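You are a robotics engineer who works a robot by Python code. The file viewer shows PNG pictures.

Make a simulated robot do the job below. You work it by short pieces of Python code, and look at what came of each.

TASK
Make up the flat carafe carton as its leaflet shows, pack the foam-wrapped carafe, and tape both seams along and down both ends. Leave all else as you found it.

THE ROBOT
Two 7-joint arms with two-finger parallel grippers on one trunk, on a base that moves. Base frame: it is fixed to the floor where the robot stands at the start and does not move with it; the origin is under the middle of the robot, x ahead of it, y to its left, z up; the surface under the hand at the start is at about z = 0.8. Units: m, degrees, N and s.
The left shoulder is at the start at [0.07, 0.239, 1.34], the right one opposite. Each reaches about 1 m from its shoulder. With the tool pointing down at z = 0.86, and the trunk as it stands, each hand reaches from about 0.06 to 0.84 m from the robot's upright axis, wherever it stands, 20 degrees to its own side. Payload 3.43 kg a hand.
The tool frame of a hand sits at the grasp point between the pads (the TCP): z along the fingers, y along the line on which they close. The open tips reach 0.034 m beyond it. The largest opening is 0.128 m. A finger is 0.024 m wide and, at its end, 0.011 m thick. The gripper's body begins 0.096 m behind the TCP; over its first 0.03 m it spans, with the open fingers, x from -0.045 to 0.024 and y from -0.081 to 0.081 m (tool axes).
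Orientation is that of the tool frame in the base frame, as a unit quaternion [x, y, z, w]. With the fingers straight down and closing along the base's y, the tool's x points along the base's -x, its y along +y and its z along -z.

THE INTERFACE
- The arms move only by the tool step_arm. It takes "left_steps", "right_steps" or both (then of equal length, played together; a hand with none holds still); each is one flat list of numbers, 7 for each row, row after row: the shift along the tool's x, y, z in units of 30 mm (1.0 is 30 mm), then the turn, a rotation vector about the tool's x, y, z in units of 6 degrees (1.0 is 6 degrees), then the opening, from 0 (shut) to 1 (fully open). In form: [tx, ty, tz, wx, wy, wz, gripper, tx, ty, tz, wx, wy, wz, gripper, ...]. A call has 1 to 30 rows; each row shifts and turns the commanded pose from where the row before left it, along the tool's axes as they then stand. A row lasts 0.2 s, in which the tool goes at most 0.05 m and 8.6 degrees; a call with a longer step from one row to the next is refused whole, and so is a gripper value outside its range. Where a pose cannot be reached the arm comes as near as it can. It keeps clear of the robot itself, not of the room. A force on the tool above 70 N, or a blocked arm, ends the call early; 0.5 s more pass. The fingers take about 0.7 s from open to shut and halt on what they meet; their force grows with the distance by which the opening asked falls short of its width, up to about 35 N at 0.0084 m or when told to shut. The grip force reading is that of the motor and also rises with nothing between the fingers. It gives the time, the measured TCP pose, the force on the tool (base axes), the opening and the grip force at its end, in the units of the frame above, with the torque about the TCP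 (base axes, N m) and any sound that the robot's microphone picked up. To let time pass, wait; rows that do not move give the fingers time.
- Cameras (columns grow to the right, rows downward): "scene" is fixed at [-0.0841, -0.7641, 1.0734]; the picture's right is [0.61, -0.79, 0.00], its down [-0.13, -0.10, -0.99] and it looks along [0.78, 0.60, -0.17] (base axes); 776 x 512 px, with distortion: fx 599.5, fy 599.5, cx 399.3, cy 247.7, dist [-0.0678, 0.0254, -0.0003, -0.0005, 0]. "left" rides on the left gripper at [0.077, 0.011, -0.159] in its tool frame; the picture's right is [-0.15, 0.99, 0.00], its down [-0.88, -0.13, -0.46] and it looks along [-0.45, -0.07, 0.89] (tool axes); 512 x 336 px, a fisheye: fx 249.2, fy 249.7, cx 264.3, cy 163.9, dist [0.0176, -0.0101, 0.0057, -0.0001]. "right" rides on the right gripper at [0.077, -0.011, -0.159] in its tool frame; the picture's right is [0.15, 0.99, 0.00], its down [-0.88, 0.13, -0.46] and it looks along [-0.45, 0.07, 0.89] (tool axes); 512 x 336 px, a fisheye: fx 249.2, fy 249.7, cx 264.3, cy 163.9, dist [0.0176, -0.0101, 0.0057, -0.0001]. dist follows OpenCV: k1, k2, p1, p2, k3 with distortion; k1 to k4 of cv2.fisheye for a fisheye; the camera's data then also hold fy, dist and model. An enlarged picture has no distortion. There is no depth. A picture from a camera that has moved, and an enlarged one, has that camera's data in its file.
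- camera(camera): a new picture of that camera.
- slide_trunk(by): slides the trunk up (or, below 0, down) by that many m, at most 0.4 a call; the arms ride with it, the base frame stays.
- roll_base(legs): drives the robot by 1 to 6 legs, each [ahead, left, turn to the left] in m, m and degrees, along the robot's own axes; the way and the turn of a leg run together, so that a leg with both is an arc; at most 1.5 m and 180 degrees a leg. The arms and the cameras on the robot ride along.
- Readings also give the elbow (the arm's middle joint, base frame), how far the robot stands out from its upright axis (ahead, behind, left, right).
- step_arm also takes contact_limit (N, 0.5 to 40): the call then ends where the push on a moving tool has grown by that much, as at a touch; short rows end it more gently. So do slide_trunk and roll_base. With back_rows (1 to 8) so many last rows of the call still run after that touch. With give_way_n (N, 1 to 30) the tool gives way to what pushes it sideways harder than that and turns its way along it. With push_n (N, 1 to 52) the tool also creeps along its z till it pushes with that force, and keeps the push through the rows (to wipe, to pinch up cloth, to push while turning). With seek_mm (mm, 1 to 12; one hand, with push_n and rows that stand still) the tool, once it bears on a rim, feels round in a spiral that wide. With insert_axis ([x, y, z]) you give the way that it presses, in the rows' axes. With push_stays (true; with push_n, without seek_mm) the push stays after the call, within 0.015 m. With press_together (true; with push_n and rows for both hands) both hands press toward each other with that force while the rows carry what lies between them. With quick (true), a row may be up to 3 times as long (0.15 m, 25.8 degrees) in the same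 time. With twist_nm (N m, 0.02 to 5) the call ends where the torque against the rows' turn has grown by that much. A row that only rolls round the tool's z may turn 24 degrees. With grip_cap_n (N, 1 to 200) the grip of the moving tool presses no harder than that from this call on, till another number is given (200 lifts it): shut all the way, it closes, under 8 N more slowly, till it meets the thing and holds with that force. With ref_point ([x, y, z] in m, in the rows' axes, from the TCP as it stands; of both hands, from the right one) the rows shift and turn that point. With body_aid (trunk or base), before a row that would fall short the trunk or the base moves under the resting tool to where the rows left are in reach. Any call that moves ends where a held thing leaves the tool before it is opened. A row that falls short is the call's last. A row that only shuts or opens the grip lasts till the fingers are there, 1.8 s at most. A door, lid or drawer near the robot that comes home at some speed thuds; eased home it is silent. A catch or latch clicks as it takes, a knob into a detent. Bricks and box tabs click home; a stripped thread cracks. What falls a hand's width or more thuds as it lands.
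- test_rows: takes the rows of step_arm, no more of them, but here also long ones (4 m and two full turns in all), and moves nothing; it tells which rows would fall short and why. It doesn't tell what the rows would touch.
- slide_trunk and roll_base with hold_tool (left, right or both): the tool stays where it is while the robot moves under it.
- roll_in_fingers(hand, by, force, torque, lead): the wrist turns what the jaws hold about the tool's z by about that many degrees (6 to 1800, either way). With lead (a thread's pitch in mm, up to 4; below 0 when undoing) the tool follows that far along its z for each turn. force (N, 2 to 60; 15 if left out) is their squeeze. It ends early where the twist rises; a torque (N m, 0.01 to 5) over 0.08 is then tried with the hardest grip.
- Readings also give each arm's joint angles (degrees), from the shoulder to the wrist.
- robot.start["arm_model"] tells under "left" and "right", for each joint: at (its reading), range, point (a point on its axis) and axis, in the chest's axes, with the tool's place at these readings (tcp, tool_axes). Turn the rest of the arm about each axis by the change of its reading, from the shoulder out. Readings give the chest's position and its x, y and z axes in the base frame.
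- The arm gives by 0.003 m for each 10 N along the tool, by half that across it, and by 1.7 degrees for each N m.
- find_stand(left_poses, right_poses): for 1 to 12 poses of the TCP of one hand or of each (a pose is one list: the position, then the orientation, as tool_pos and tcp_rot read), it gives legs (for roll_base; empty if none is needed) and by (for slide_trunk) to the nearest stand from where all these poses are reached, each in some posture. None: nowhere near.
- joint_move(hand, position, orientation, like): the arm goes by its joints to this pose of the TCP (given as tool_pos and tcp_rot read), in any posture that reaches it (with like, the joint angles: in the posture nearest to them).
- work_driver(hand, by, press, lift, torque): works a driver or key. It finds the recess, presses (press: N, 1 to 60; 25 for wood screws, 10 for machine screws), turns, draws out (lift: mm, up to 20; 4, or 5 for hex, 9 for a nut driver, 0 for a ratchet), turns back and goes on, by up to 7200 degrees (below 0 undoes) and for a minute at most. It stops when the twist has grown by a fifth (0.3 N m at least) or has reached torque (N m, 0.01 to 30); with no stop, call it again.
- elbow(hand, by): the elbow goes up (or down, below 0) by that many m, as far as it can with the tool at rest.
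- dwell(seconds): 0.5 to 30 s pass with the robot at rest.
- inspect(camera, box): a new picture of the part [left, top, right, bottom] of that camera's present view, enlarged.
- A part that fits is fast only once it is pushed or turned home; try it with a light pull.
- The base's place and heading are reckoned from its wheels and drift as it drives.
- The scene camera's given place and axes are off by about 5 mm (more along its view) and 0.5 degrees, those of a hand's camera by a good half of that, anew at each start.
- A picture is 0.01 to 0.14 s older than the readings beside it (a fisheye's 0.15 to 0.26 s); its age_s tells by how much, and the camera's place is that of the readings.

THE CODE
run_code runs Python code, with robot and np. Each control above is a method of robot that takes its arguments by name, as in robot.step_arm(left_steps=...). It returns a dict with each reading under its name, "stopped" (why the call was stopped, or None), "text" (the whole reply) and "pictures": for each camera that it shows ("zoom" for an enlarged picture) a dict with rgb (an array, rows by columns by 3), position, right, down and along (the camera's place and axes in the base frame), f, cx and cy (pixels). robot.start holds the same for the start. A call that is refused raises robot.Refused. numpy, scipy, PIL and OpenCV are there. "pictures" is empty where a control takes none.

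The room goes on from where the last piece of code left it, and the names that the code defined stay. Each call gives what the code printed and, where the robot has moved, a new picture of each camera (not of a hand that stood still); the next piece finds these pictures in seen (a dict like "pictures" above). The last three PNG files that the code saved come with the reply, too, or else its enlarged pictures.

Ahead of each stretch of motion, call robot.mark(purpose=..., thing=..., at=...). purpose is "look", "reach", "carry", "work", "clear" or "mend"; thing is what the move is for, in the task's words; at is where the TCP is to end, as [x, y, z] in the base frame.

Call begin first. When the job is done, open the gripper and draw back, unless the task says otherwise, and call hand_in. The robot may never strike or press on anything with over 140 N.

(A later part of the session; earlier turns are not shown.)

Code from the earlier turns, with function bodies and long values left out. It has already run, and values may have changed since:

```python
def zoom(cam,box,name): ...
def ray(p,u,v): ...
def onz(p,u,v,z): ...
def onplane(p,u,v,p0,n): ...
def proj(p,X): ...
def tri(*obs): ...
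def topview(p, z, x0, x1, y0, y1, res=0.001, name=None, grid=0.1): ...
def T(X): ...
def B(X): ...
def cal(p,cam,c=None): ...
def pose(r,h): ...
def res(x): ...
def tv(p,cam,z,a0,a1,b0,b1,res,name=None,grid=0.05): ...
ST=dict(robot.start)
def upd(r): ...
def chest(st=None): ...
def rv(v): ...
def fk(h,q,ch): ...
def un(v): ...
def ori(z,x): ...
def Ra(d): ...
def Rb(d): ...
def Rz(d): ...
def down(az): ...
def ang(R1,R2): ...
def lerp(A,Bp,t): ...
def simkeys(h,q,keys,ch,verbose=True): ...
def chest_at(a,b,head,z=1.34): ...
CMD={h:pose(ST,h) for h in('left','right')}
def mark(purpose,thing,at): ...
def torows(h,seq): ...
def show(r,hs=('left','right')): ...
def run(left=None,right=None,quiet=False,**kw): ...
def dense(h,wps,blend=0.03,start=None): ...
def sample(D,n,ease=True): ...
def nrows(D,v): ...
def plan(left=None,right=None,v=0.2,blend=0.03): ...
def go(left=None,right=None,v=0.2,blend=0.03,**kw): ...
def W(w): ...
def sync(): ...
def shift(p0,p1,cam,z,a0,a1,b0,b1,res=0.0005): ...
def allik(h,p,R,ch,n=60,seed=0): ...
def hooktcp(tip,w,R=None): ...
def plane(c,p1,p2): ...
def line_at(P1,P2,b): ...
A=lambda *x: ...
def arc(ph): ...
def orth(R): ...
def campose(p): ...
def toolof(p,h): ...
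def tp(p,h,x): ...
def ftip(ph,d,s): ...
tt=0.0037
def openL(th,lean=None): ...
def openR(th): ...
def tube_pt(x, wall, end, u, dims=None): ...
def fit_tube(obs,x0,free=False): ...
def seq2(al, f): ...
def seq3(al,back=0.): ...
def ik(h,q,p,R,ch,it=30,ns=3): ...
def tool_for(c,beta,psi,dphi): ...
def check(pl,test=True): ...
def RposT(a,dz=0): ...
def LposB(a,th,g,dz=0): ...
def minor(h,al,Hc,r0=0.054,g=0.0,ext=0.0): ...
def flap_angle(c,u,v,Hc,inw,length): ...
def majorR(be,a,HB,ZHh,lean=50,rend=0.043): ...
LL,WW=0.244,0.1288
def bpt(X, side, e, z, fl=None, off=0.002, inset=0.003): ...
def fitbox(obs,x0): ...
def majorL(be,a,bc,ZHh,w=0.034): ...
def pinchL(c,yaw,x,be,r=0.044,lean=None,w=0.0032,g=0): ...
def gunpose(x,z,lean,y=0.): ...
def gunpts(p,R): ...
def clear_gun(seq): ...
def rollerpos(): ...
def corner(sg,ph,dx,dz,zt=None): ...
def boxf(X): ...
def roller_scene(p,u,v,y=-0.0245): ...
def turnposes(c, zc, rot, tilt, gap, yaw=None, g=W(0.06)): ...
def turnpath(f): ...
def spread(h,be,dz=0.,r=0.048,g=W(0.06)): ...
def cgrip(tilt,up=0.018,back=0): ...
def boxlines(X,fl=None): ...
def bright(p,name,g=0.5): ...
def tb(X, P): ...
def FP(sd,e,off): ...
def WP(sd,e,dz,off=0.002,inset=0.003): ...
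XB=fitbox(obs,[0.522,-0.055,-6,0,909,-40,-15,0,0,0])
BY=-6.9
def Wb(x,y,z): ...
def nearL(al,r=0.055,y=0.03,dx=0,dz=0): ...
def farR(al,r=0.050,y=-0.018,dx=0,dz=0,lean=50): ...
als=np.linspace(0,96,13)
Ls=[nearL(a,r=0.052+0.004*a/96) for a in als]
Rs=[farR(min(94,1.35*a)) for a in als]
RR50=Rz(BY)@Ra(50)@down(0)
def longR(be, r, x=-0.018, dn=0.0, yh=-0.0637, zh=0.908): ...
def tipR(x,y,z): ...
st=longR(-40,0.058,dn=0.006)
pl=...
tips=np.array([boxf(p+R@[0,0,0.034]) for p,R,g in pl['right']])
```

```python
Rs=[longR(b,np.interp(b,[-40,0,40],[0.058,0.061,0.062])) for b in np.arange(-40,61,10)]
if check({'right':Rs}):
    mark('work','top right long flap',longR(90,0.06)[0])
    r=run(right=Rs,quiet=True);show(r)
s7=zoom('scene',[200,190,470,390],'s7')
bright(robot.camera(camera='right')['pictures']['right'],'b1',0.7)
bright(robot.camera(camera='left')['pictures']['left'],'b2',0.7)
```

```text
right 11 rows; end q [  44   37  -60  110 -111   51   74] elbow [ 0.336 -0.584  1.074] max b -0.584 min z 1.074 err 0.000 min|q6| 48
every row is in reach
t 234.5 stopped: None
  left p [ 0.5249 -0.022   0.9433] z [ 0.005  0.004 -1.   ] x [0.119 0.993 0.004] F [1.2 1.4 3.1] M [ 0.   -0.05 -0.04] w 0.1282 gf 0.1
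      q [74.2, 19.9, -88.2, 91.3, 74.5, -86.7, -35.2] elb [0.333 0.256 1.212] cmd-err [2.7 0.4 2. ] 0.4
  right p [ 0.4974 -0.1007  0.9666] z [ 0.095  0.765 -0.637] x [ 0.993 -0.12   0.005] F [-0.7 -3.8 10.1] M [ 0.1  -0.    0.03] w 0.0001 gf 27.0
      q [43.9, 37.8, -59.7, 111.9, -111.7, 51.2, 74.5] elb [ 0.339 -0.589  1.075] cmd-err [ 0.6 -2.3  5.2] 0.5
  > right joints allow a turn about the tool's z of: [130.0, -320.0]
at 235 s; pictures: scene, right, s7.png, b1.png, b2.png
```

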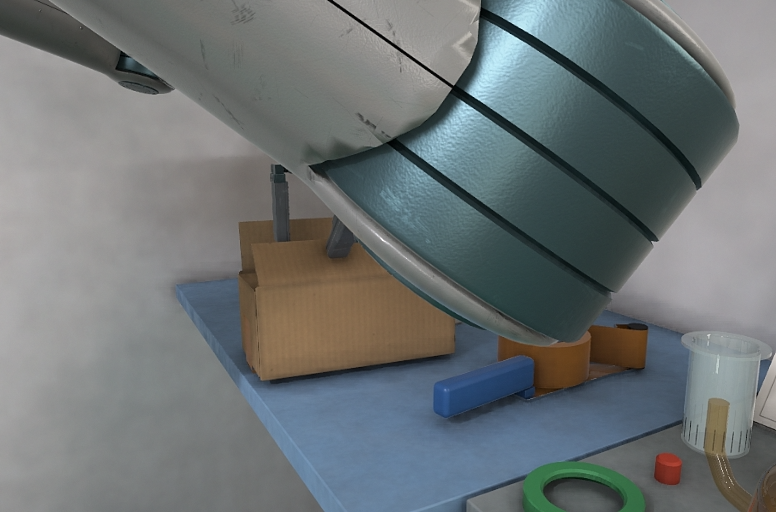

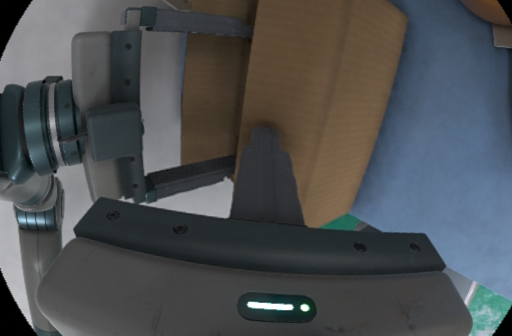

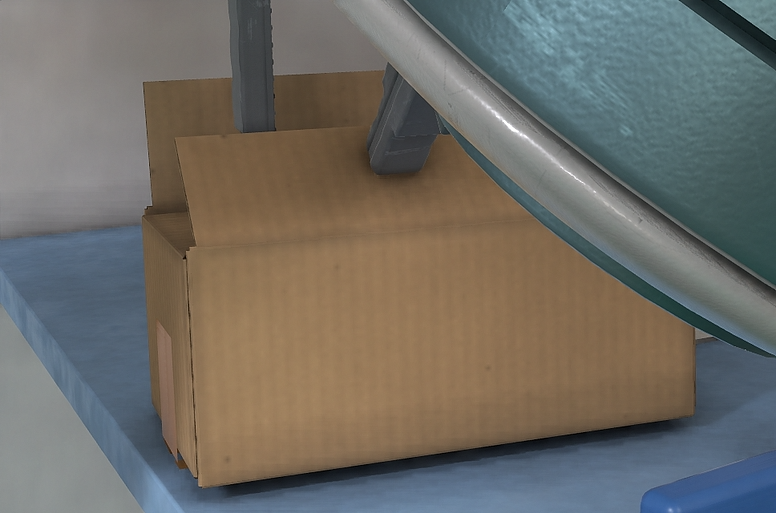

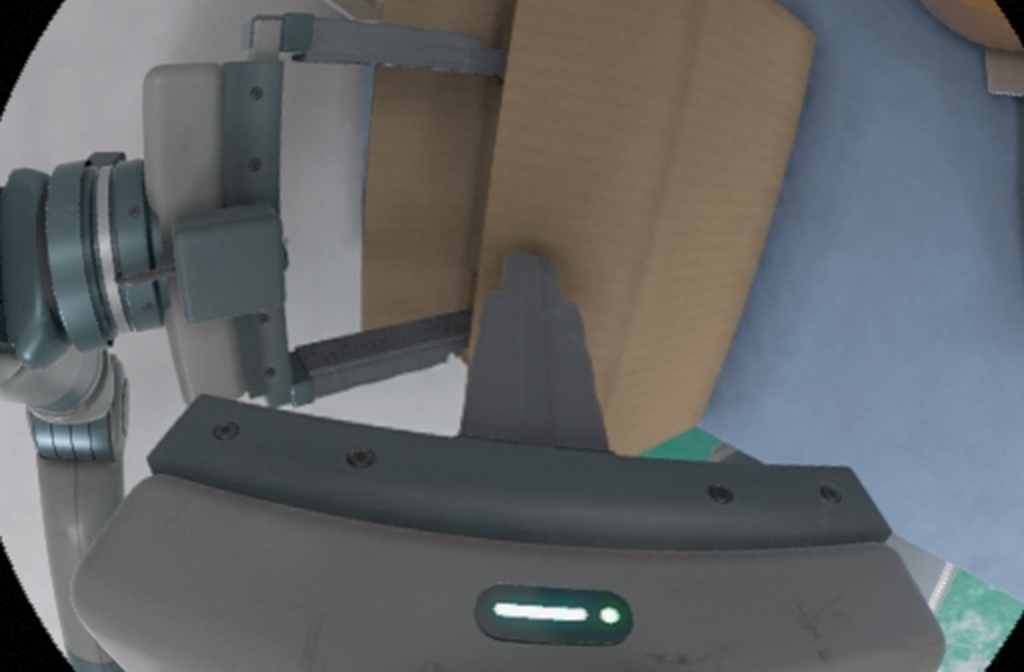

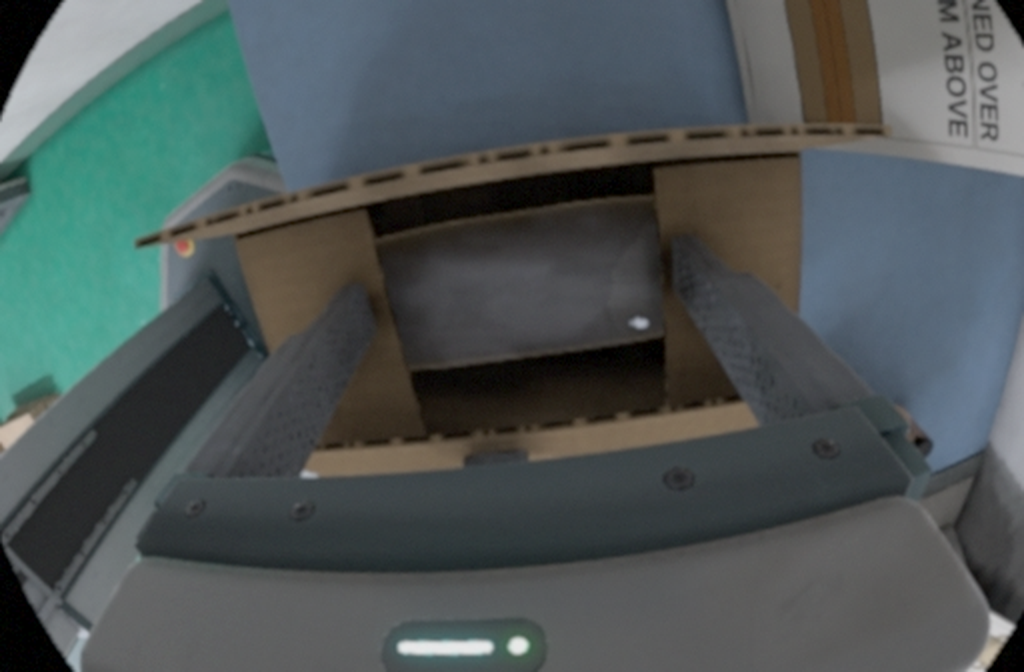

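```python
cs=cal(s7,'scene');cR=cal(robot.camera(camera='right')['pictures']['right'],'right');cl=cal(robot.camera(camera='left')['pictures']['left'],'left')
obs=[(cs,200,487,WP('R',-1,0.107,inset=0),1.5),(cs,694,414,WP('R',1,0.107,inset=0),1.5),(cs,196,247,WP('R',-1,0),1.5),
(cs,175,138,FP('R',-1,0.002),1.5),(cs,144,82,FP('L',-1,-0.002),1.5),(cs,146,208,WP('L',-1,0,off=0,inset=0),2),
(cl,69,121.5,FP('L',-1,0),1),(cl,443,66,FP('L',1,0),1),(cR,408,20,WP('R',1,0.107,inset=0),0.7),(cR,351,210,WP('R',-1,0.107,inset=0),1),
(cl,183,104,FP('N',1,0.002),1),(cl,327,83.5,FP('F',1,0.002),1)]
XB=fitbox(obs,[0.522,-0.04,-6,0,911,45,-13,90,90,-3])
print('R hinge',boxf(WP('R',0,0,off=0)(XB)),'finger low edge',boxf(pose(ST,'right')[0]+RR50@[0,0.010,0.0335]),'left',boxf(pose(ST,'left')[0]))
```

```text
[  0.5233  -0.0438  -7.1693  -0.2577 912.0836  49.9629  -9.9091  89.7541  86.4047  -4.112 ] res [ 1.2  0.2  0.1 -0.  -0.6  0.6 -1.7 -0.1  0.2  0.4  1.1  1.4 -1.   0.   0.5  0.  -0.1 -4.2 -2.7  1.4 -0.1 -0.2 -0.1  0.5]
R hinge [ 0.0018 -0.055   0.9167] finger low edge [-0.0172 -0.0314  0.9374] left [0.0008 0.0308 0.9433]
at 235 s; pictures: none, as the robot has not moved
```

```python
BX=np.array([0.5223,-0.0514]);BY=-7.1
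e0=boxf(CMD['right'][0]+RR50@[0,0.010,0.0335]);print(e0)
def edgeR(x,y,z): return (Wb(x,y,z)-RR50@[0,0.010,0.0335],RR50,0)
Rs=[edgeR(e0[0],e0[1]+0.0005*f,e0[2]+(0.910-e0[2])*f) for f in(0.2,0.45,0.7,0.9,1.0)]
r=run(right=Rs,quiet=True);show(r)
s7=zoom('scene',[200,190,470,390],'s7')
bright(robot.camera(camera='right')['pictures']['right'],'b1',0.7)
bright(robot.camera(camera='left')['pictures']['left'],'b2',0.7)
```

```text
[-0.0195 -0.0306  0.9322]
t 236.0 stopped: None
  left p [ 0.5228 -0.0247  0.9437] z [ 0.004 -0.005 -1.   ] x [ 0.119  0.993 -0.005] F [-1.  -3.6  4. ] M [-0.18  0.03  0.03] w 0.1282 gf 0.1
      q [74.1, 19.9, -88.0, 91.3, 74.8, -86.5, -35.1] elb [0.332 0.258 1.207] cmd-err [ 0.6 -2.2  2.4] 0.4
  right p [ 0.498  -0.098   0.9455] z [ 0.092  0.769 -0.632] x [ 0.993 -0.117  0.003] F [-0.5  1.9  9.4] M [0.23 0.04 0.06] w 0.0001 gf 27.6
      q [42.2, 37.2, -60.2, 109.7, -111.8, 49.2, 71.9] elb [ 0.331 -0.585  1.065] cmd-err [ 1.1 -0.1  6.3] 0.8
  > right joints allow a turn about the tool's z of: [130.0, -320.0]
at 236 s; pictures: scene, right, s7.png, b1.png, b2.png
```

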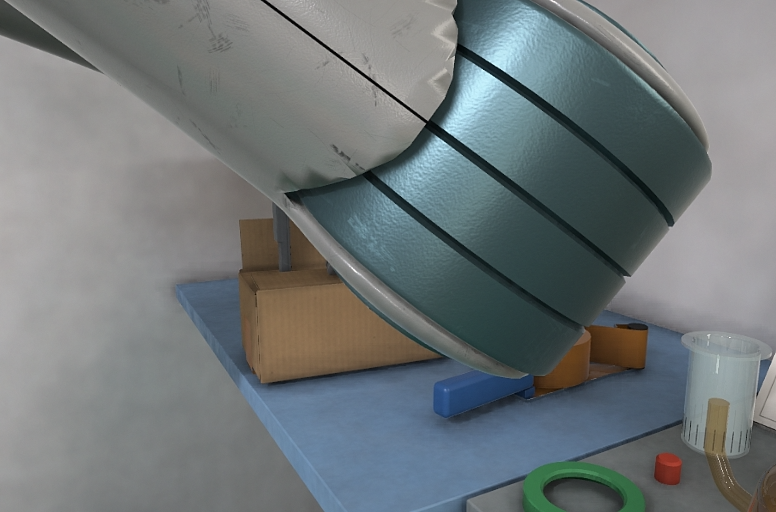

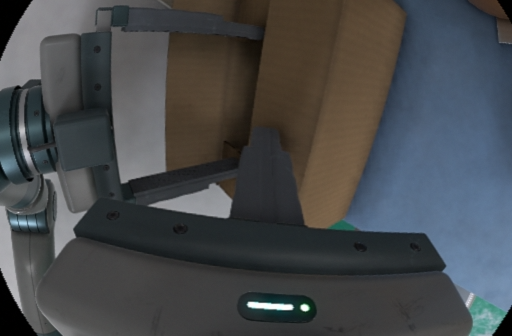

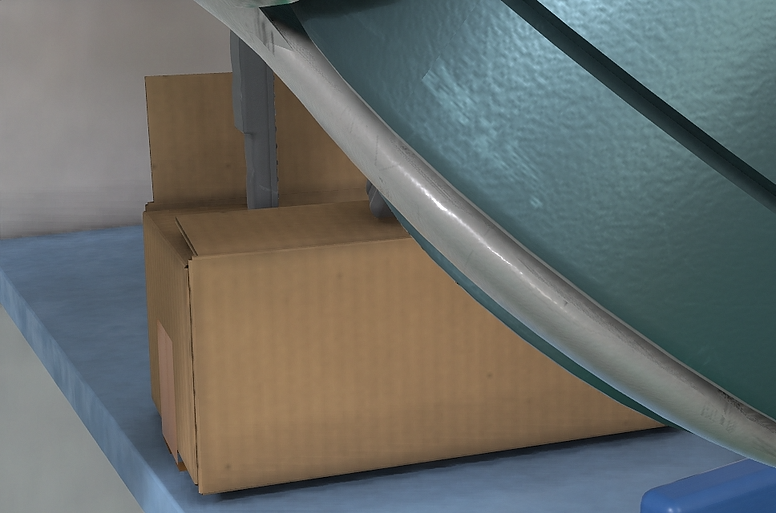

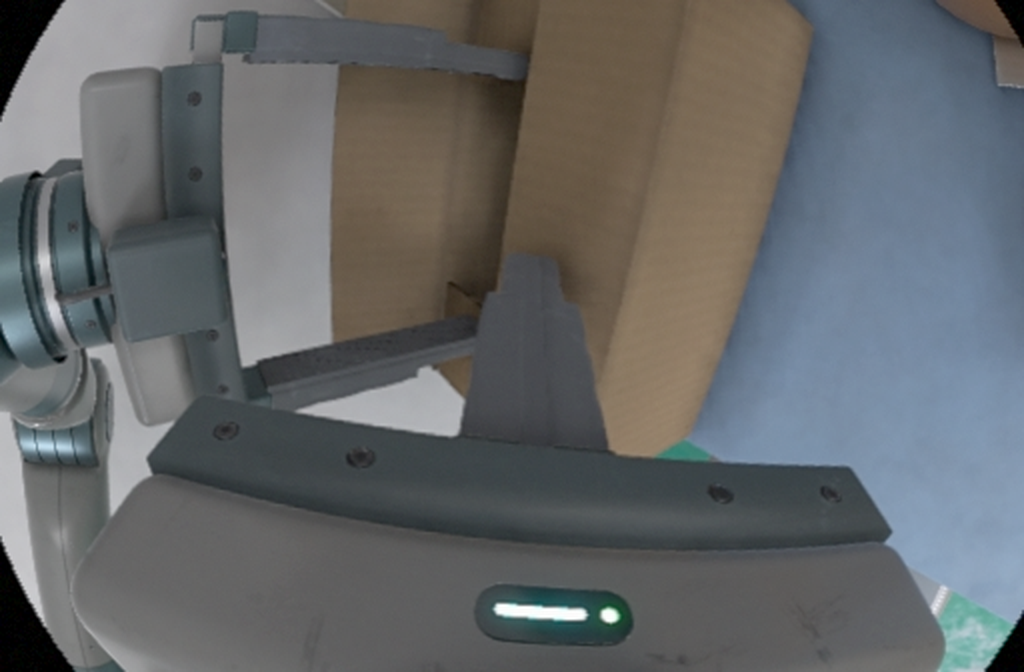

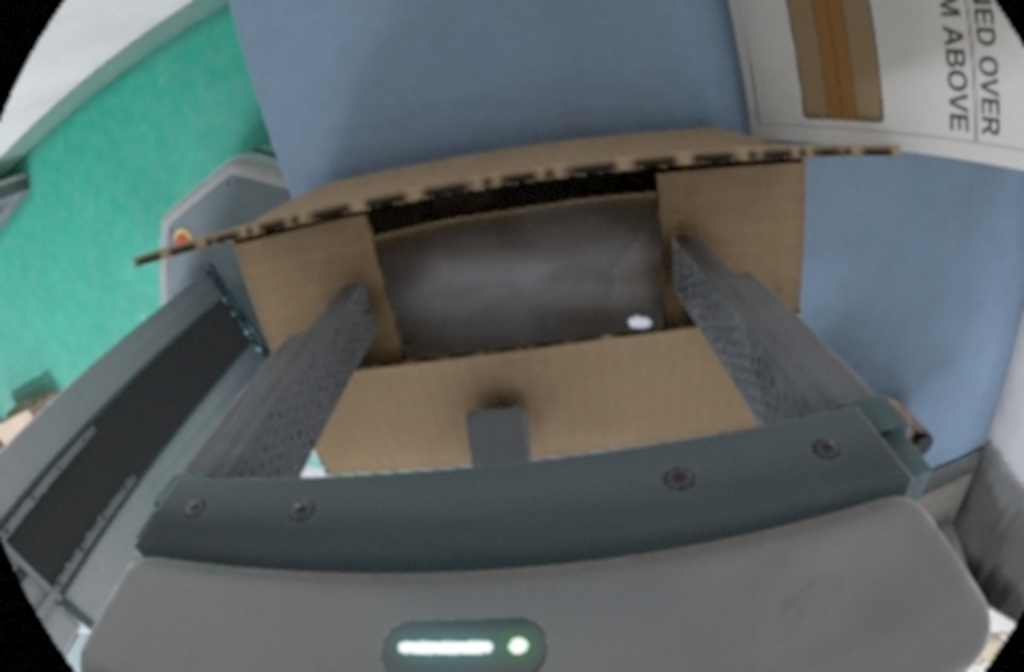

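```python
RL0=down(180+BY);GW=0.074
def lf(x,y,z,w=GW): return (Wb(x,y,z)-RL0@[0,w/2,0.034],RL0,W(w))   # inner tip edge of the left finger
c0=CMD['left']
pl=plan(left=[(c0[0]+[0,0,0.03],c0[1],1.0),(Wb(0.006,0.034,1.024),down(105+BY),W(0.115)),lf(0.02,0.093,0.991),lf(0.02,0.091,0.968)],v=0.18,blend=0.012)
n=len(pl['left']);pl['right']=[edgeR(e0[0],e0[1]+0.0005,0.910-0.002*min(1,(i+1)/3)) for i in range(n)]
tips=np.array([[boxf(p+R@[sx*0.012,sy*(g*0.064+0.011),0.034]) for sx in(-1,1) for sy in(-1,1)] for p,R,g in pl['left']])
print(np.round(np.c_[tips[:,:,1].min(1),tips[:,:,1].max(1),tips[:,:,2].min(1)],3).tolist())
if check(pl):
    mark('reach','top left long flap',pl['left'][-1][0])
    r=run(**pl)
s7=zoom('scene',[200,190,470,390],'s7')
pR=robot.camera(camera='right')['pictures']['right'];bright(pR,'b1',0.7)
pL=robot.camera(camera='left')['pictures']['left'];bright(pL,'b2',0.7)
```

```text
[[0.016, 0.041, 0.924], [0.013, 0.047, 0.949], [0.008, 0.056, 0.971], [0.004, 0.064, 0.989], [0.0, 0.072, 0.99], [-0.003, 0.078, 0.99], [-0.006, 0.085, 0.99], [-0.007, 0.09, 0.99], [-0.008, 0.094, 0.99], [-0.009, 0.098, 0.99], [-0.008, 0.101, 0.991], [-0.006, 0.103, 0.991], [-0.004, 0.104, 0.991], [-0.001, 0.105, 0.991], [0.002, 0.105, 0.991], [0.006, 0.104, 0.991], [0.007, 0.103, 0.98], [0.006, 0.102, 0.968]]
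left 18 rows; end q [ 78  20 -84  88  79 -91  50] elbow [0.337 0.263 1.236] max b 0.265 min z 1.215 err 0.000 min|q6| 88
right 18 rows; end q [  42   37  -61  108 -112   49   71] elbow [ 0.33  -0.582  1.064] max b -0.582 min z 1.064 err 0.000 min|q6| 49
every row is in reach
t 240.8 stopped: None
  left p [0.5491 0.0003 1.0024] z [ 0.001  0.004 -1.   ] x [-0.992  0.124 -0.001] F [ 1.  -0.5 -0.9] M [ 0.01  0.   -0.01] w 0.0745 gf 0.0
      q [75.6, 20.6, -79.9, 88.7, 76.1, -94.5, 49.4] elb [0.333 0.262 1.221] cmd-err [0.3 0.6 0.4] 0.3
  right p [ 0.4969 -0.0997  0.9417] z [ 0.092  0.764 -0.638] x [ 0.993 -0.118  0.002] F [-1.8 -1.7  8. ] M [0.11 0.03 0.04] w 0.0001 gf 27.2
      q [42.2, 37.3, -60.3, 109.8, -111.9, 49.5, 72.1] elb [ 0.332 -0.588  1.065] cmd-err [ 0.1 -1.7  4.5] 0.4
  > left joints allow a turn about the tool's z of: [220.0, -130.0]
  > right joints allow a turn about the tool's z of: [130.0, -320.0]
at 241 s; pictures: scene, left, s7.png, b1.png, b2.png
```

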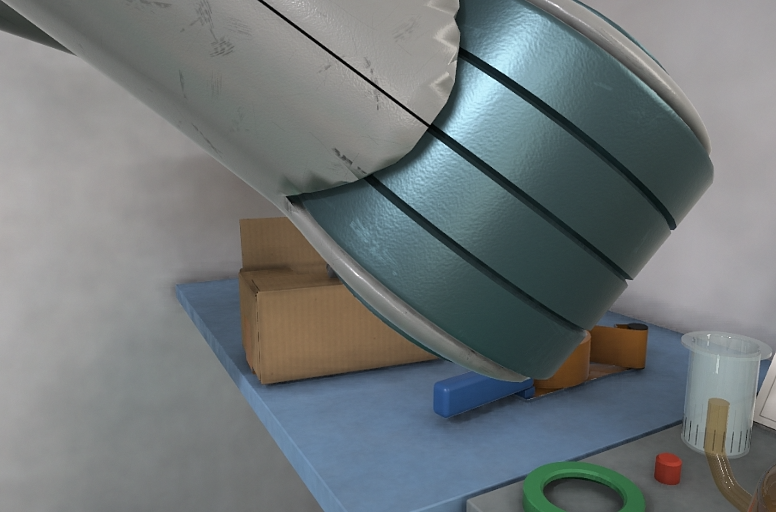

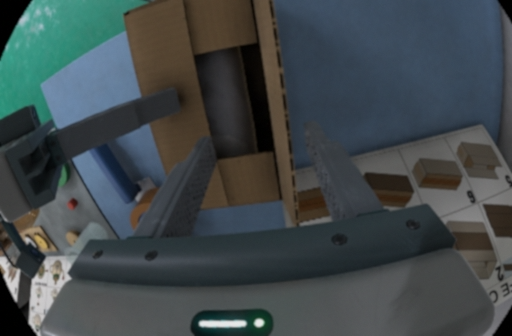

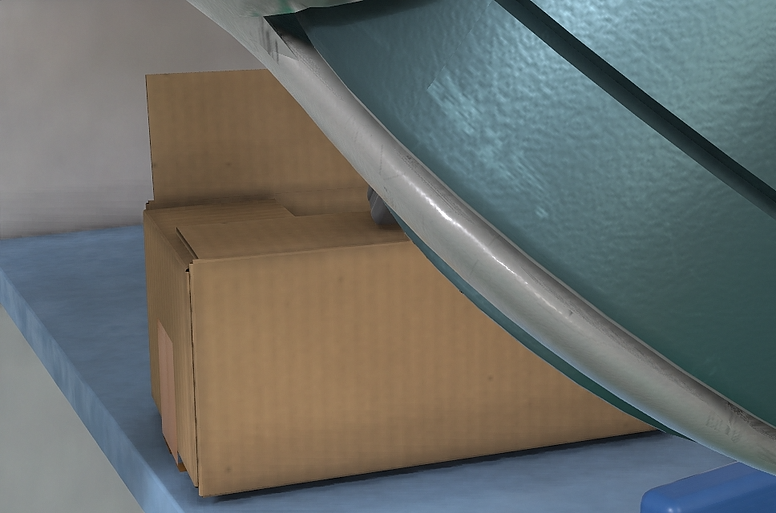

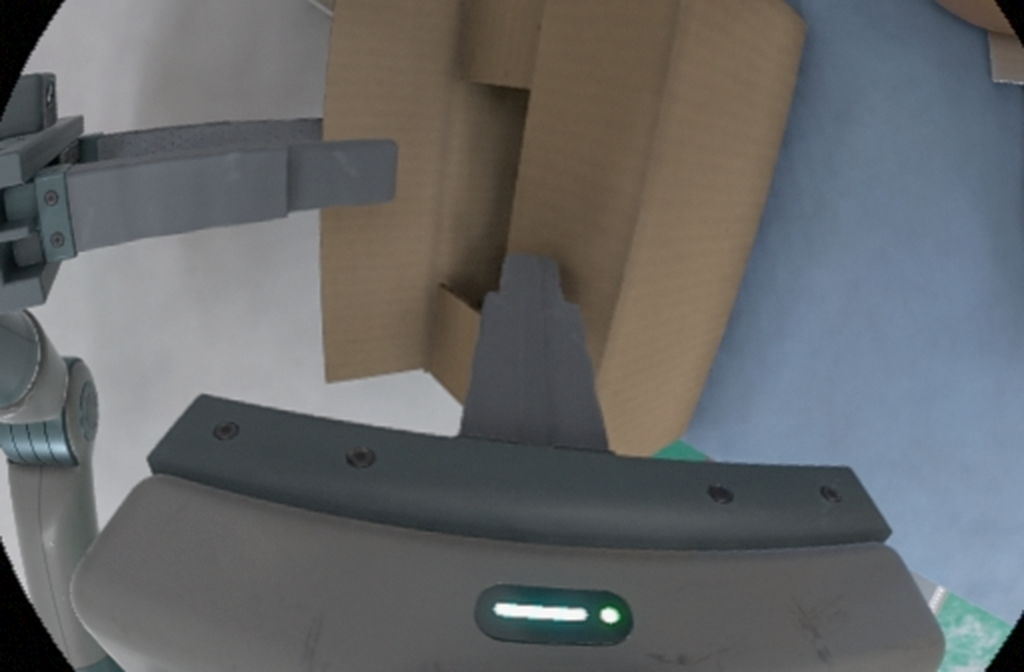

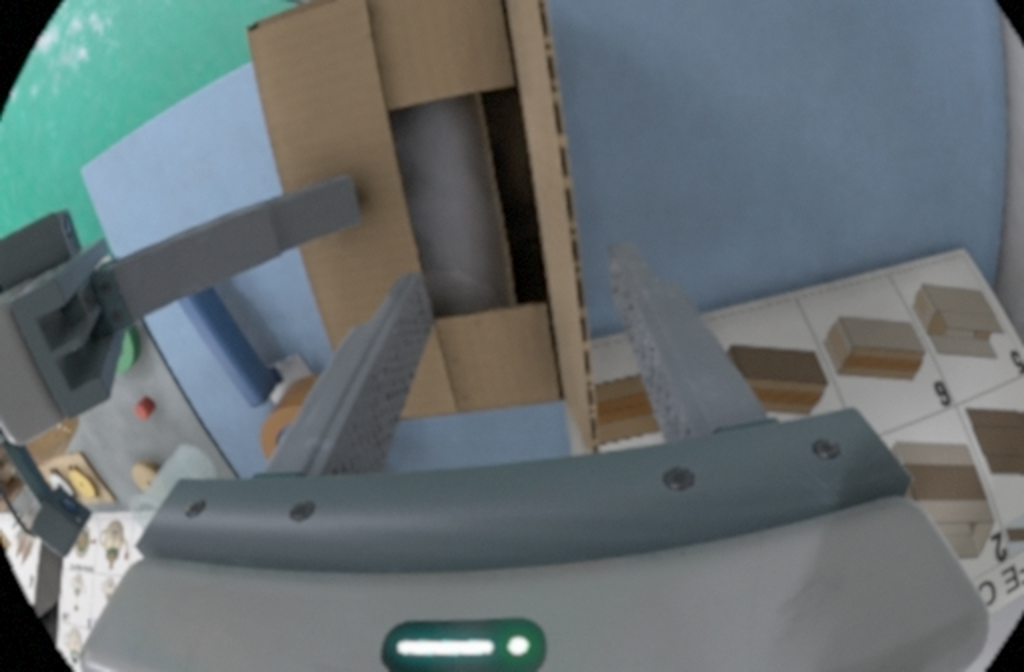

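```python
cs=cal(s7,'scene');cR=cal(pR,'right');cl=cal(pL,'left')
obs=[(cs,201,496,WP('R',-1,0.107,inset=0),1.5),(cs,197,260,WP('R',-1,-0.001),1.5),
(cs,176,226,FP('R',-1,0.002),1.5),(cs,147,75,FP('L',-1,-0.002),1.5),(cs,147,202,WP('L',-1,0,off=0,inset=0),2),
(cR,402,12,WP('R',1,0.107,inset=0),0.7),(cR,163,191,FP('L',-1,0),0.7),
(cl,228,205.5,FP('R',1,0.003),1),(cl,125,15,WP('R',-1,0,off=0.002,inset=0),1),(cl,279.5,199,WP('F',1,0.001,off=0.003),1),
(cl,256.5,42.5,FP('N',1,0.002),1),(cl,273,151.5,FP('F',1,0.002),1)]
XB=fitbox(obs,[0.522,-0.05,-7,0,911,90,-10,90,90,0])
print('L hinge',boxf(WP('L',0,0,off=0)(XB)),'tip',boxf(FP('L',0,0)(XB)))
topview(cl,0.912,0.38,0.68,-0.16,0.06,0.0004,'tvb',0.02)
```

```text
[  0.5227  -0.0489  -7.3713  -0.4192 911.5625  90.2767  -8.7203  78.838   91.2725  -0.1176] res [ 0.1  0.6  0.2 -0.1 -1.   0.2 -0.3  0.3  1.   1.5  0.1 -0.2 -1.9  0.4  2.5  0.7 -0.3 -1.2 -0.1  3.1  0.5 -0.1 -0.9  0.1]
L hinge [-0.0001  0.067   0.9114] tip [-0.0001  0.0771  0.9766]
at 241 s; pictures: tvb.png
```

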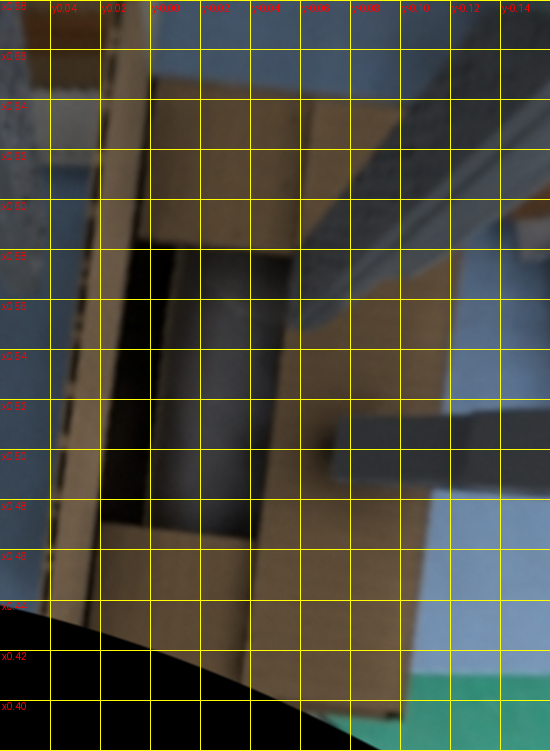

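```python
BX=np.array([0.5227,-0.0489]);BY=-7.3;RL0=down(180+BY);ZL=0.9113
def longL(be,r,dz=0,x=0.02):
    t=np.radians(be);return lf(x,WW/2-r*np.sin(t)+tt*np.cos(t),ZL+r*np.cos(t)+tt*np.sin(t)+dz)
Ls=[longL(-9,0.057),longL(0,0.053),longL(10,0.048),longL(20,0.043),longL(30,0.037),longL(40,0.031,-0.002),longL(50,0.025,-0.004)]
if check({'left':Ls}):
    mark('work','top left long flap',longL(90,0.019)[0])
    r=run(left=Ls,quiet=True);show(r)
s7=zoom('scene',[200,190,470,390],'s7')
pR=robot.camera(camera='right')['pictures']['right'];bright(pR,'b1',0.7)
pL=robot.camera(camera='left')['pictures']['left'];tv(pL,'left',0.912,0.38,0.68,-0.16,0.06,0.0004,'tvb',0.02)
print(boxf(pose(ST,'left')[0]+RL0@[0,GW/2,0.034]))
```

```text
left 7 rows; end q [ 73  16 -84  85  74 -90  51] elbow [0.342 0.231 1.202] max b 0.253 min z 1.202 err 0.000 min|q6| 90
every row is in reach
t 243.0 stopped: None
  left p [ 0.5473 -0.0373  0.9665] z [ 0.01   0.032 -0.999] x [-0.993  0.12  -0.006] F [ 0.9 10.6 16.3] M [ 0.91 -0.04 -0.04] w 0.0746 gf 5.6
      q [73.6, 15.7, -82.9, 86.3, 72.6, -92.8, 52.6] elb [0.342 0.229 1.205] cmd-err [3.4 3.6 6.3] 1.9
  right p [ 0.4972 -0.1019  0.9421] z [ 0.091  0.76  -0.643] x [ 0.993 -0.119  0.001] F [-2.  -5.5  6.4] M [-0.08  0.03  0.01] w 0.0001 gf 27.1
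      q [42.2, 37.3, -60.4, 109.6, -112.0, 49.7, 72.1] elb [ 0.332 -0.587  1.064] cmd-err [ 0.3 -4.   4.9] 0.1
  > left joints allow a turn about the tool's z of: [220.0, -130.0]
[0.0229 0.0516 0.9325]
at 243 s; pictures: scene, left, s7.png, b1.png, tvb.png
```

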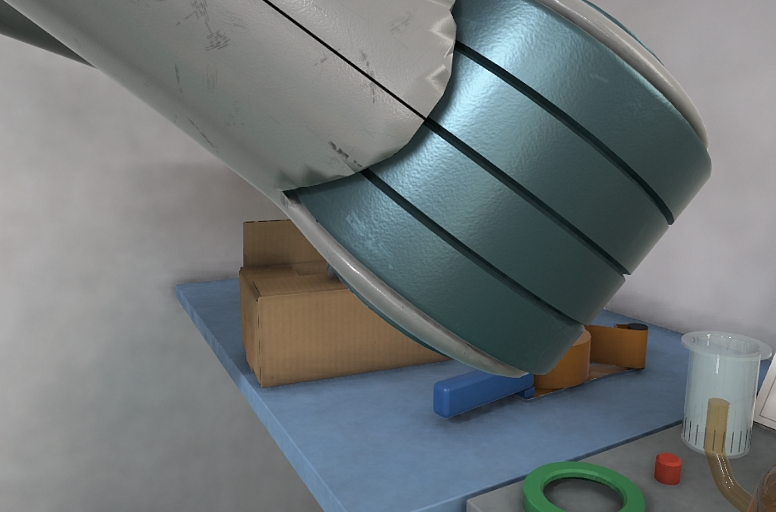

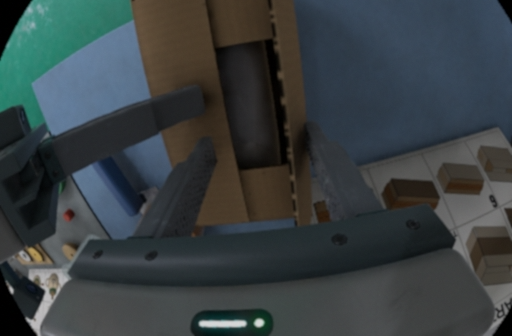

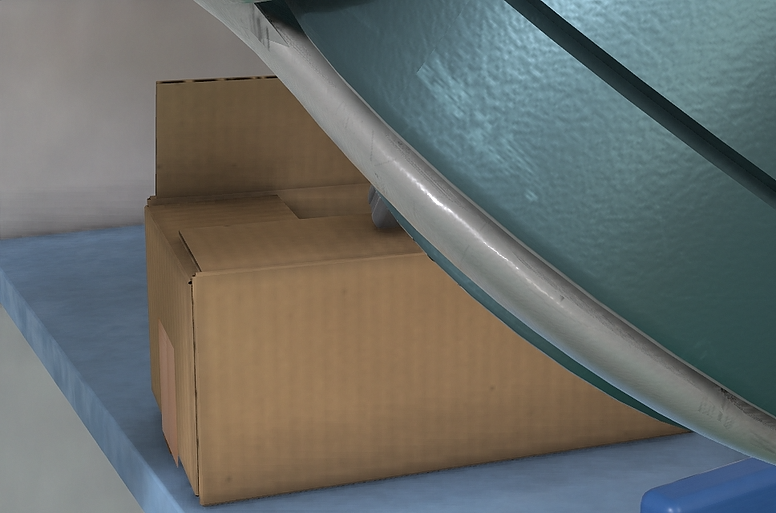

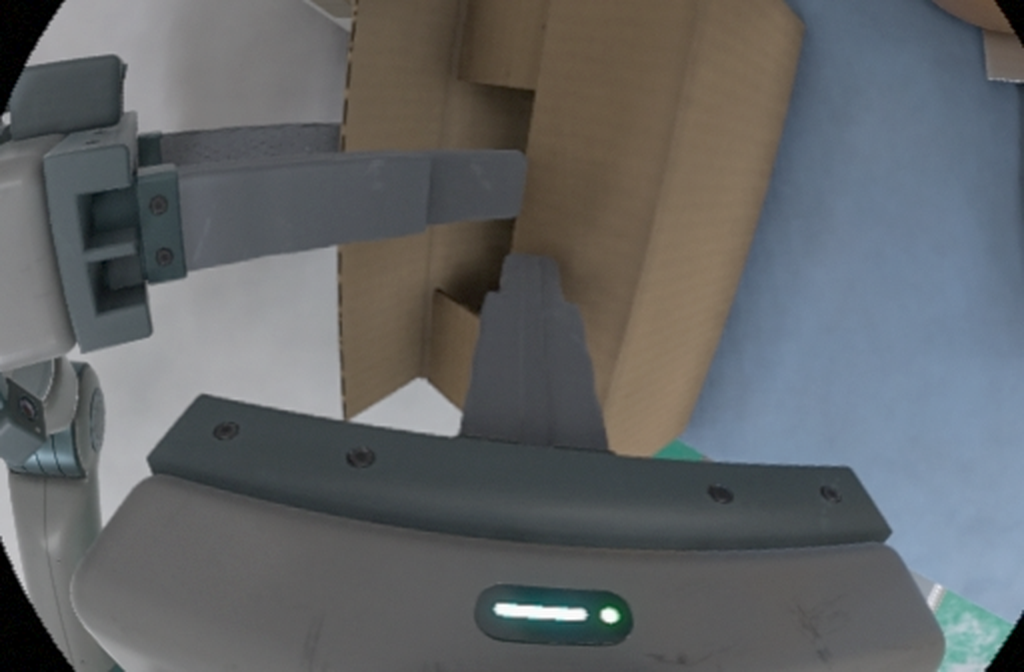

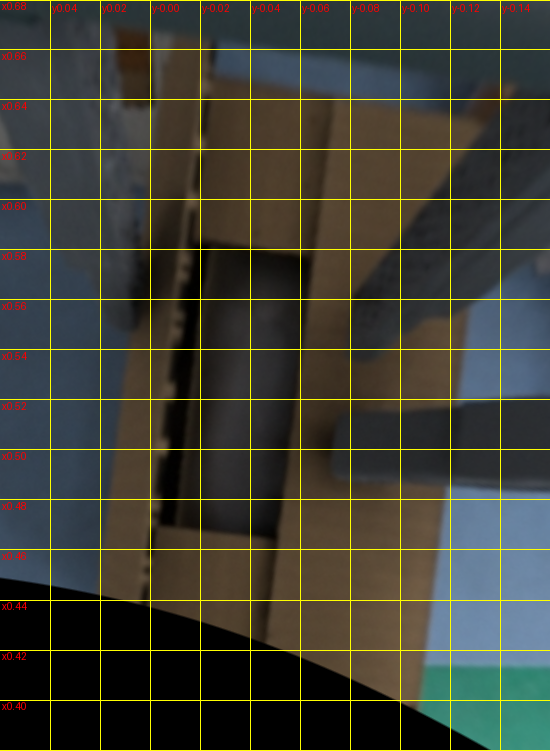

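```python
cs=cal(s7,'scene');cR=cal(pR,'right');cl=cal(pL,'left')
obs=[(cs,202,505,WP('R',-1,0.107,inset=0),1.5),(cs,201,272,WP('R',-1,-0.001),1.5),
(cs,179,231,FP('R',-1,0.002),1.5),(cs,157,83,FP('L',-1,-0.002),1.5),(cs,148,198,WP('L',-1,0,off=0,inset=0),2),
(cR,402,12,WP('R',1,0.107,inset=0),0.7),(cR,173,210,FP('L',-1,0),0.7),
(cl,249,221,FP('R',1,0.003),1),(cl,293,218,WP('F',1,0.001,off=0.003),1)]
XB=fitbox(obs,[0.522,-0.055,-7,0,911,90,15,90,90,3])
hg=boxf(WP('L',0,0,off=0)(XB));print('L hinge',hg,'tip',boxf(FP('L',0,0)(XB)))
```

```text
[  0.5222  -0.0561  -8.3658  -1.3779 911.5191  91.6148  15.9576  90.      90.       3.7991] res [ 0.1 -0.6 -0.2  0.6  0.5  0.2 -0.1  0.6  1.5  0.3  0.8  3.1 -3.1  1.5  1.2  0.9 12.   0.2]
L hinge [0.0001 0.0569 0.9158] tip [-0.0003  0.0346  0.9779]
at 243 s; pictures: none, as the robot has not moved
```

```python
def longL(be,r,dz=0,x=0.02,w=0.042,yh=0.057,zh=0.9158):
    t=np.radians(be);return lf(x,yh-r*np.sin(t)+tt*np.cos(t),zh+r*np.cos(t)+tt*np.sin(t)+dz,w)
Ls=[lf(0.02,0.0555,0.940,0.066),lf(0.02,0.059,0.953,0.054),lf(0.02,0.057,0.963,0.042),longL(15,0.047),longL(28,0.045),longL(41,0.043),longL(54,0.041,-0.001),longL(67,0.040,-0.003)]
if check({'left':Ls}):
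    r=run(left=Ls,quiet=True);show(r)
s7=zoom('scene',[200,190,470,390],'s7')
pR=robot.camera(camera='right')['pictures']['right'];bright(pR,'b1',0.7)
pL=robot.camera(camera='left')['pictures']['left'];tv(pL,'left',0.914,0.38,0.68,-0.16,0.06,0.0004,'tvb',0.02)
print(boxf(pose(ST,'left')[0]+RL0@[0,0.021,0.034]))
```

```text
left 8 rows; end q [ 74  15 -84  85  74 -91  52] elbow [0.344 0.223 1.207] max b 0.249 min z 1.207 err 0.000 min|q6| 91
every row is in reach
t 245.3 stopped: None
  left p [ 0.5449 -0.0489  0.9713] z [ 0.002  0.012 -1.   ] x [-0.992  0.127 -0.001] F [-0.8  4.   9.9] M [ 0.37  0.06 -0.03] w 0.0426 gf 1.3
      q [73.2, 15.1, -81.7, 86.6, 73.0, -93.1, 52.8] elb [0.346 0.225 1.202] cmd-err [2.3 2.  5.5] 0.7
  right p [ 0.4982 -0.0993  0.9415] z [ 0.094  0.762 -0.641] x [ 0.993 -0.118  0.005] F [ 0.8 -1.9  5.3] M [ 0.01 -0.03 -0.01] w 0.0001 gf 27.4
      q [42.2, 37.2, -60.4, 109.6, -112.1, 49.5, 72.1] elb [ 0.331 -0.585  1.067] cmd-err [ 1.3 -1.4  4.3] 0.3
  > left joints allow a turn about the tool's z of: [220.0, -130.0]
[0.022  0.0239 0.9373]
at 245 s; pictures: scene, left, s7.png, b1.png, tvb.png
```

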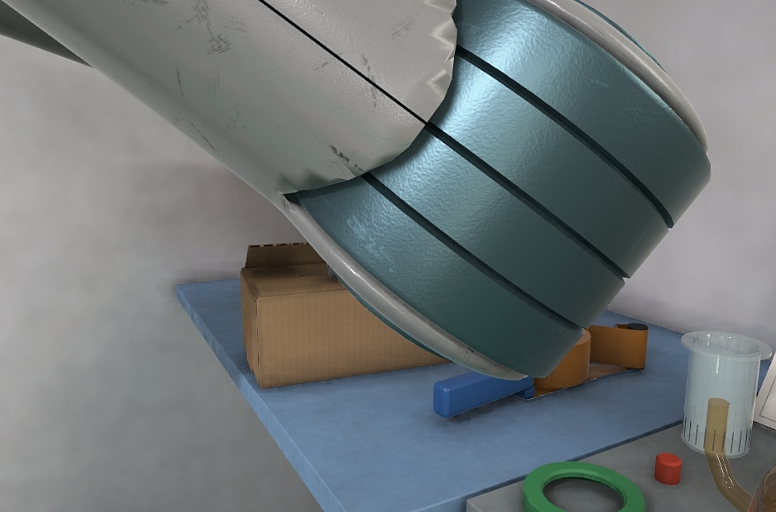

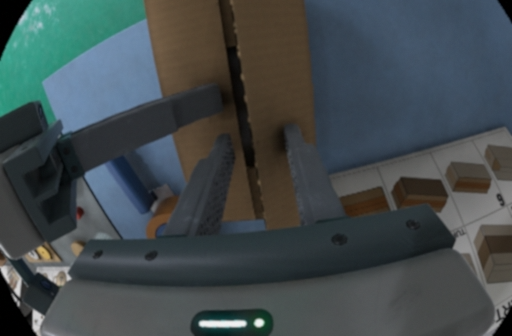

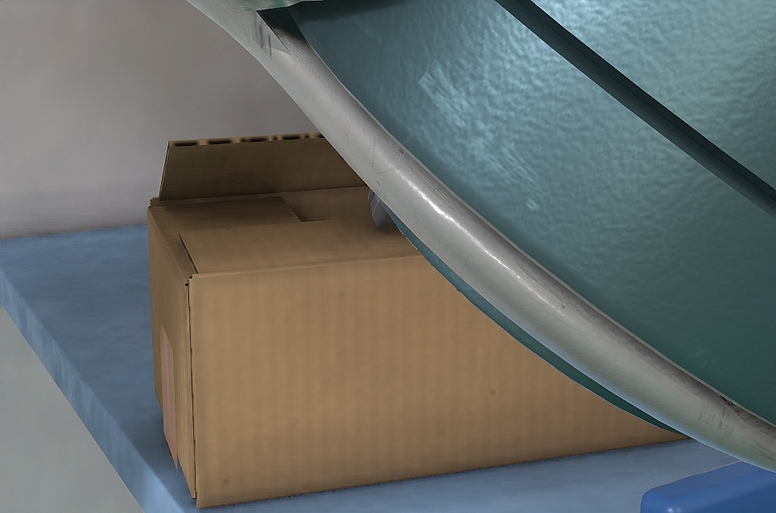

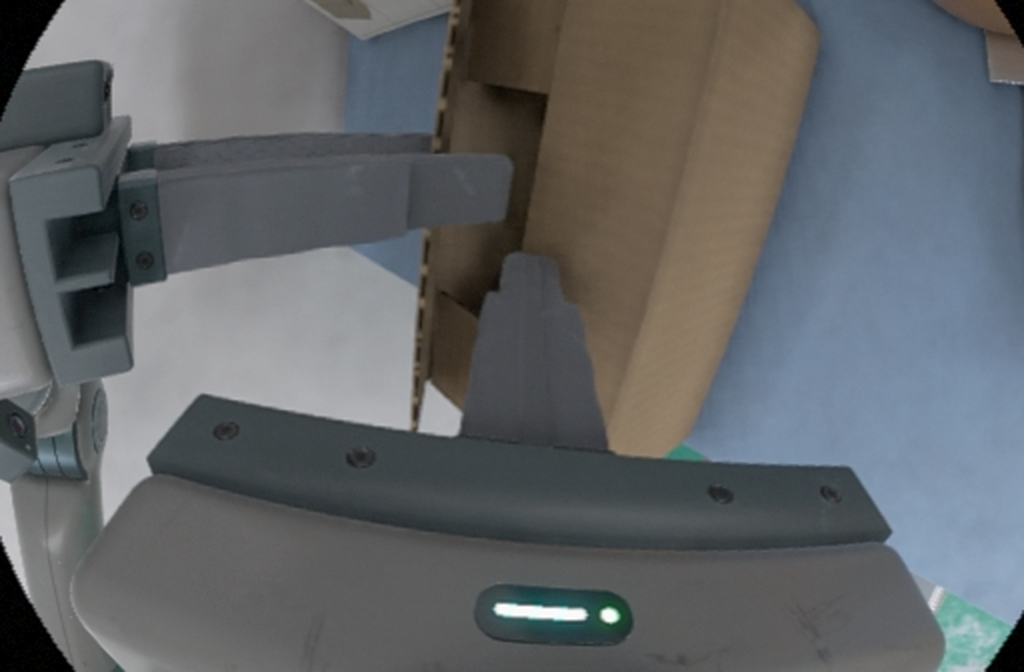

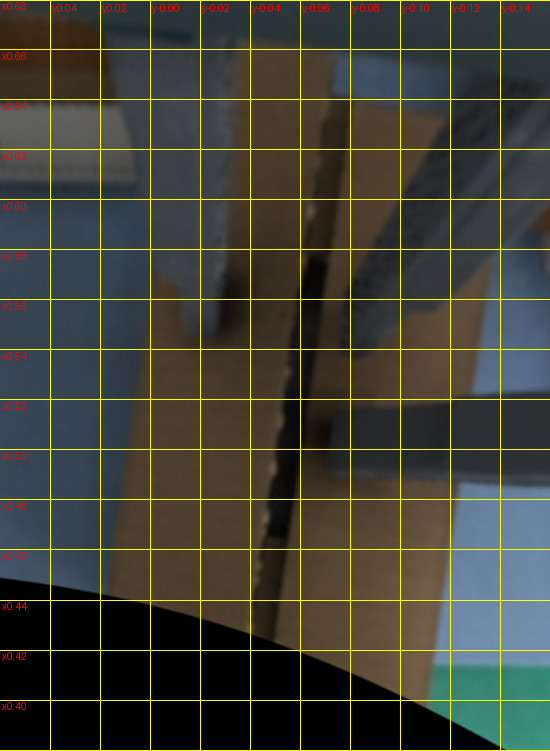

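```python
cs=cal(s7,'scene');cR=cal(pR,'right');cl=cal(pL,'left')
obs=[(cs,199,508,WP('R',-1,0.107,inset=0),1.5),(cs,198,274,WP('R',-1,-0.001),1.5),
(cs,179,235,FP('R',-1,0.002),1.5),(cs,168,147,FP('L',-1,-0.002),1.5),(cs,151,199,WP('L',-1,0,off=0,inset=0),2),
(cR,410,18,WP('R',1,0.107,inset=0),0.7),
(cl,247,220,FP('R',1,0.003),2)]
XB=fitbox(obs,[0.522,-0.058,-9,0,911,90,55,90,90,3])
hg=boxf(WP('L',0,0,off=0)(XB));print('L hinge',hg,'tip',boxf(FP('L',0,0)(XB)))
```

```text
[  0.5201  -0.0623  -8.6187  -0.8547 912.681   92.7825  52.1936  90.      90.       4.1791] res [ 0.1 -0.2 -0.2  0.7 -0.9 -0.2 -0.2  0.   0.3 -0.6  1.  -2.   4.8 -1.6]
L hinge [-0.0003  0.0503  0.9174] tip [-0.0016 -0.0046  0.9539]
at 245 s; pictures: none, as the robot has not moved
```

```python
BX=np.array([0.5211,-0.055]);BY=-8.7
cr=CMD['right']
Ls=[lf(0.021,0.030,0.924,0.042),lf(0.021,0.031,0.916,0.042),lf(0.021,0.033,0.911,0.048),lf(0.021,0.039,0.909,0.061),lf(0.021,0.046,0.907,0.074),lf(0.021,0.046,0.906,0.074)]
Rs=[(cr[0]+Rz(BY)@[0,0.005*f,0.001*f],cr[1],0) for f in(0.3,0.6,0.9,1,1,1)]
if check({'left':Ls,'right':Rs}):
    r=run(left=Ls,right=Rs)
s7=zoom('scene',[200,190,470,390],'s7')
pR=robot.camera(camera='right')['pictures']['right'];bright(pR,'b1',0.7)
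pL=robot.camera(camera='left')['pictures']['left'];tv(pL,'left',0.914,0.38,0.68,-0.16,0.06,0.0004,'tvb',0.02)
print(boxf(pose(ST,'left')[0]+RL0@[0,0.037,0.034]))
```

```text
left 6 rows; end q [ 71  14 -83  83  72 -90  51] elbow [0.34  0.22  1.188] max b 0.222 min z 1.188 err 0.000 min|q6| 90
right 6 rows; end q [  42   36  -61  108 -112   49   72] elbow [ 0.331 -0.577  1.064] max b -0.577 min z 1.064 err 0.000 min|q6| 49
every row is in reach
t 246.7 stopped: None
  left p [ 0.5443 -0.0498  0.9497] z [-0.001  0.006 -1.   ] x [-0.992  0.128  0.002] F [-5.6 -0.9 17.8] M [0.21 0.19 0.06] w 0.0739 gf 0.1
      q [72.2, 14.8, -83.3, 85.0, 72.4, -90.6, 52.0] elb [0.342 0.225 1.192] cmd-err [ 0.2 -0.4  9.7] 0.4
  right p [ 0.4981 -0.0912  0.9436] z [ 0.098  0.769 -0.631] x [ 0.993 -0.121  0.007] F [4.1 3.7 6.5] M [ 0.3  -0.13 -0.06] w 0.0001 gf 27.4
      q [42.2, 36.3, -60.3, 109.1, -112.6, 49.2, 72.3] elb [ 0.331 -0.578  1.062] cmd-err [0.5 1.7 5.4] 0.9
  > left joints allow a turn about the tool's z of: [220.0, -130.0]
  > right joints allow a turn about the tool's z of: [130.0, -320.0]
[0.0213 0.0457 0.9157]
at 247 s; pictures: scene, right, left, s7.png, b1.png, tvb.png
```

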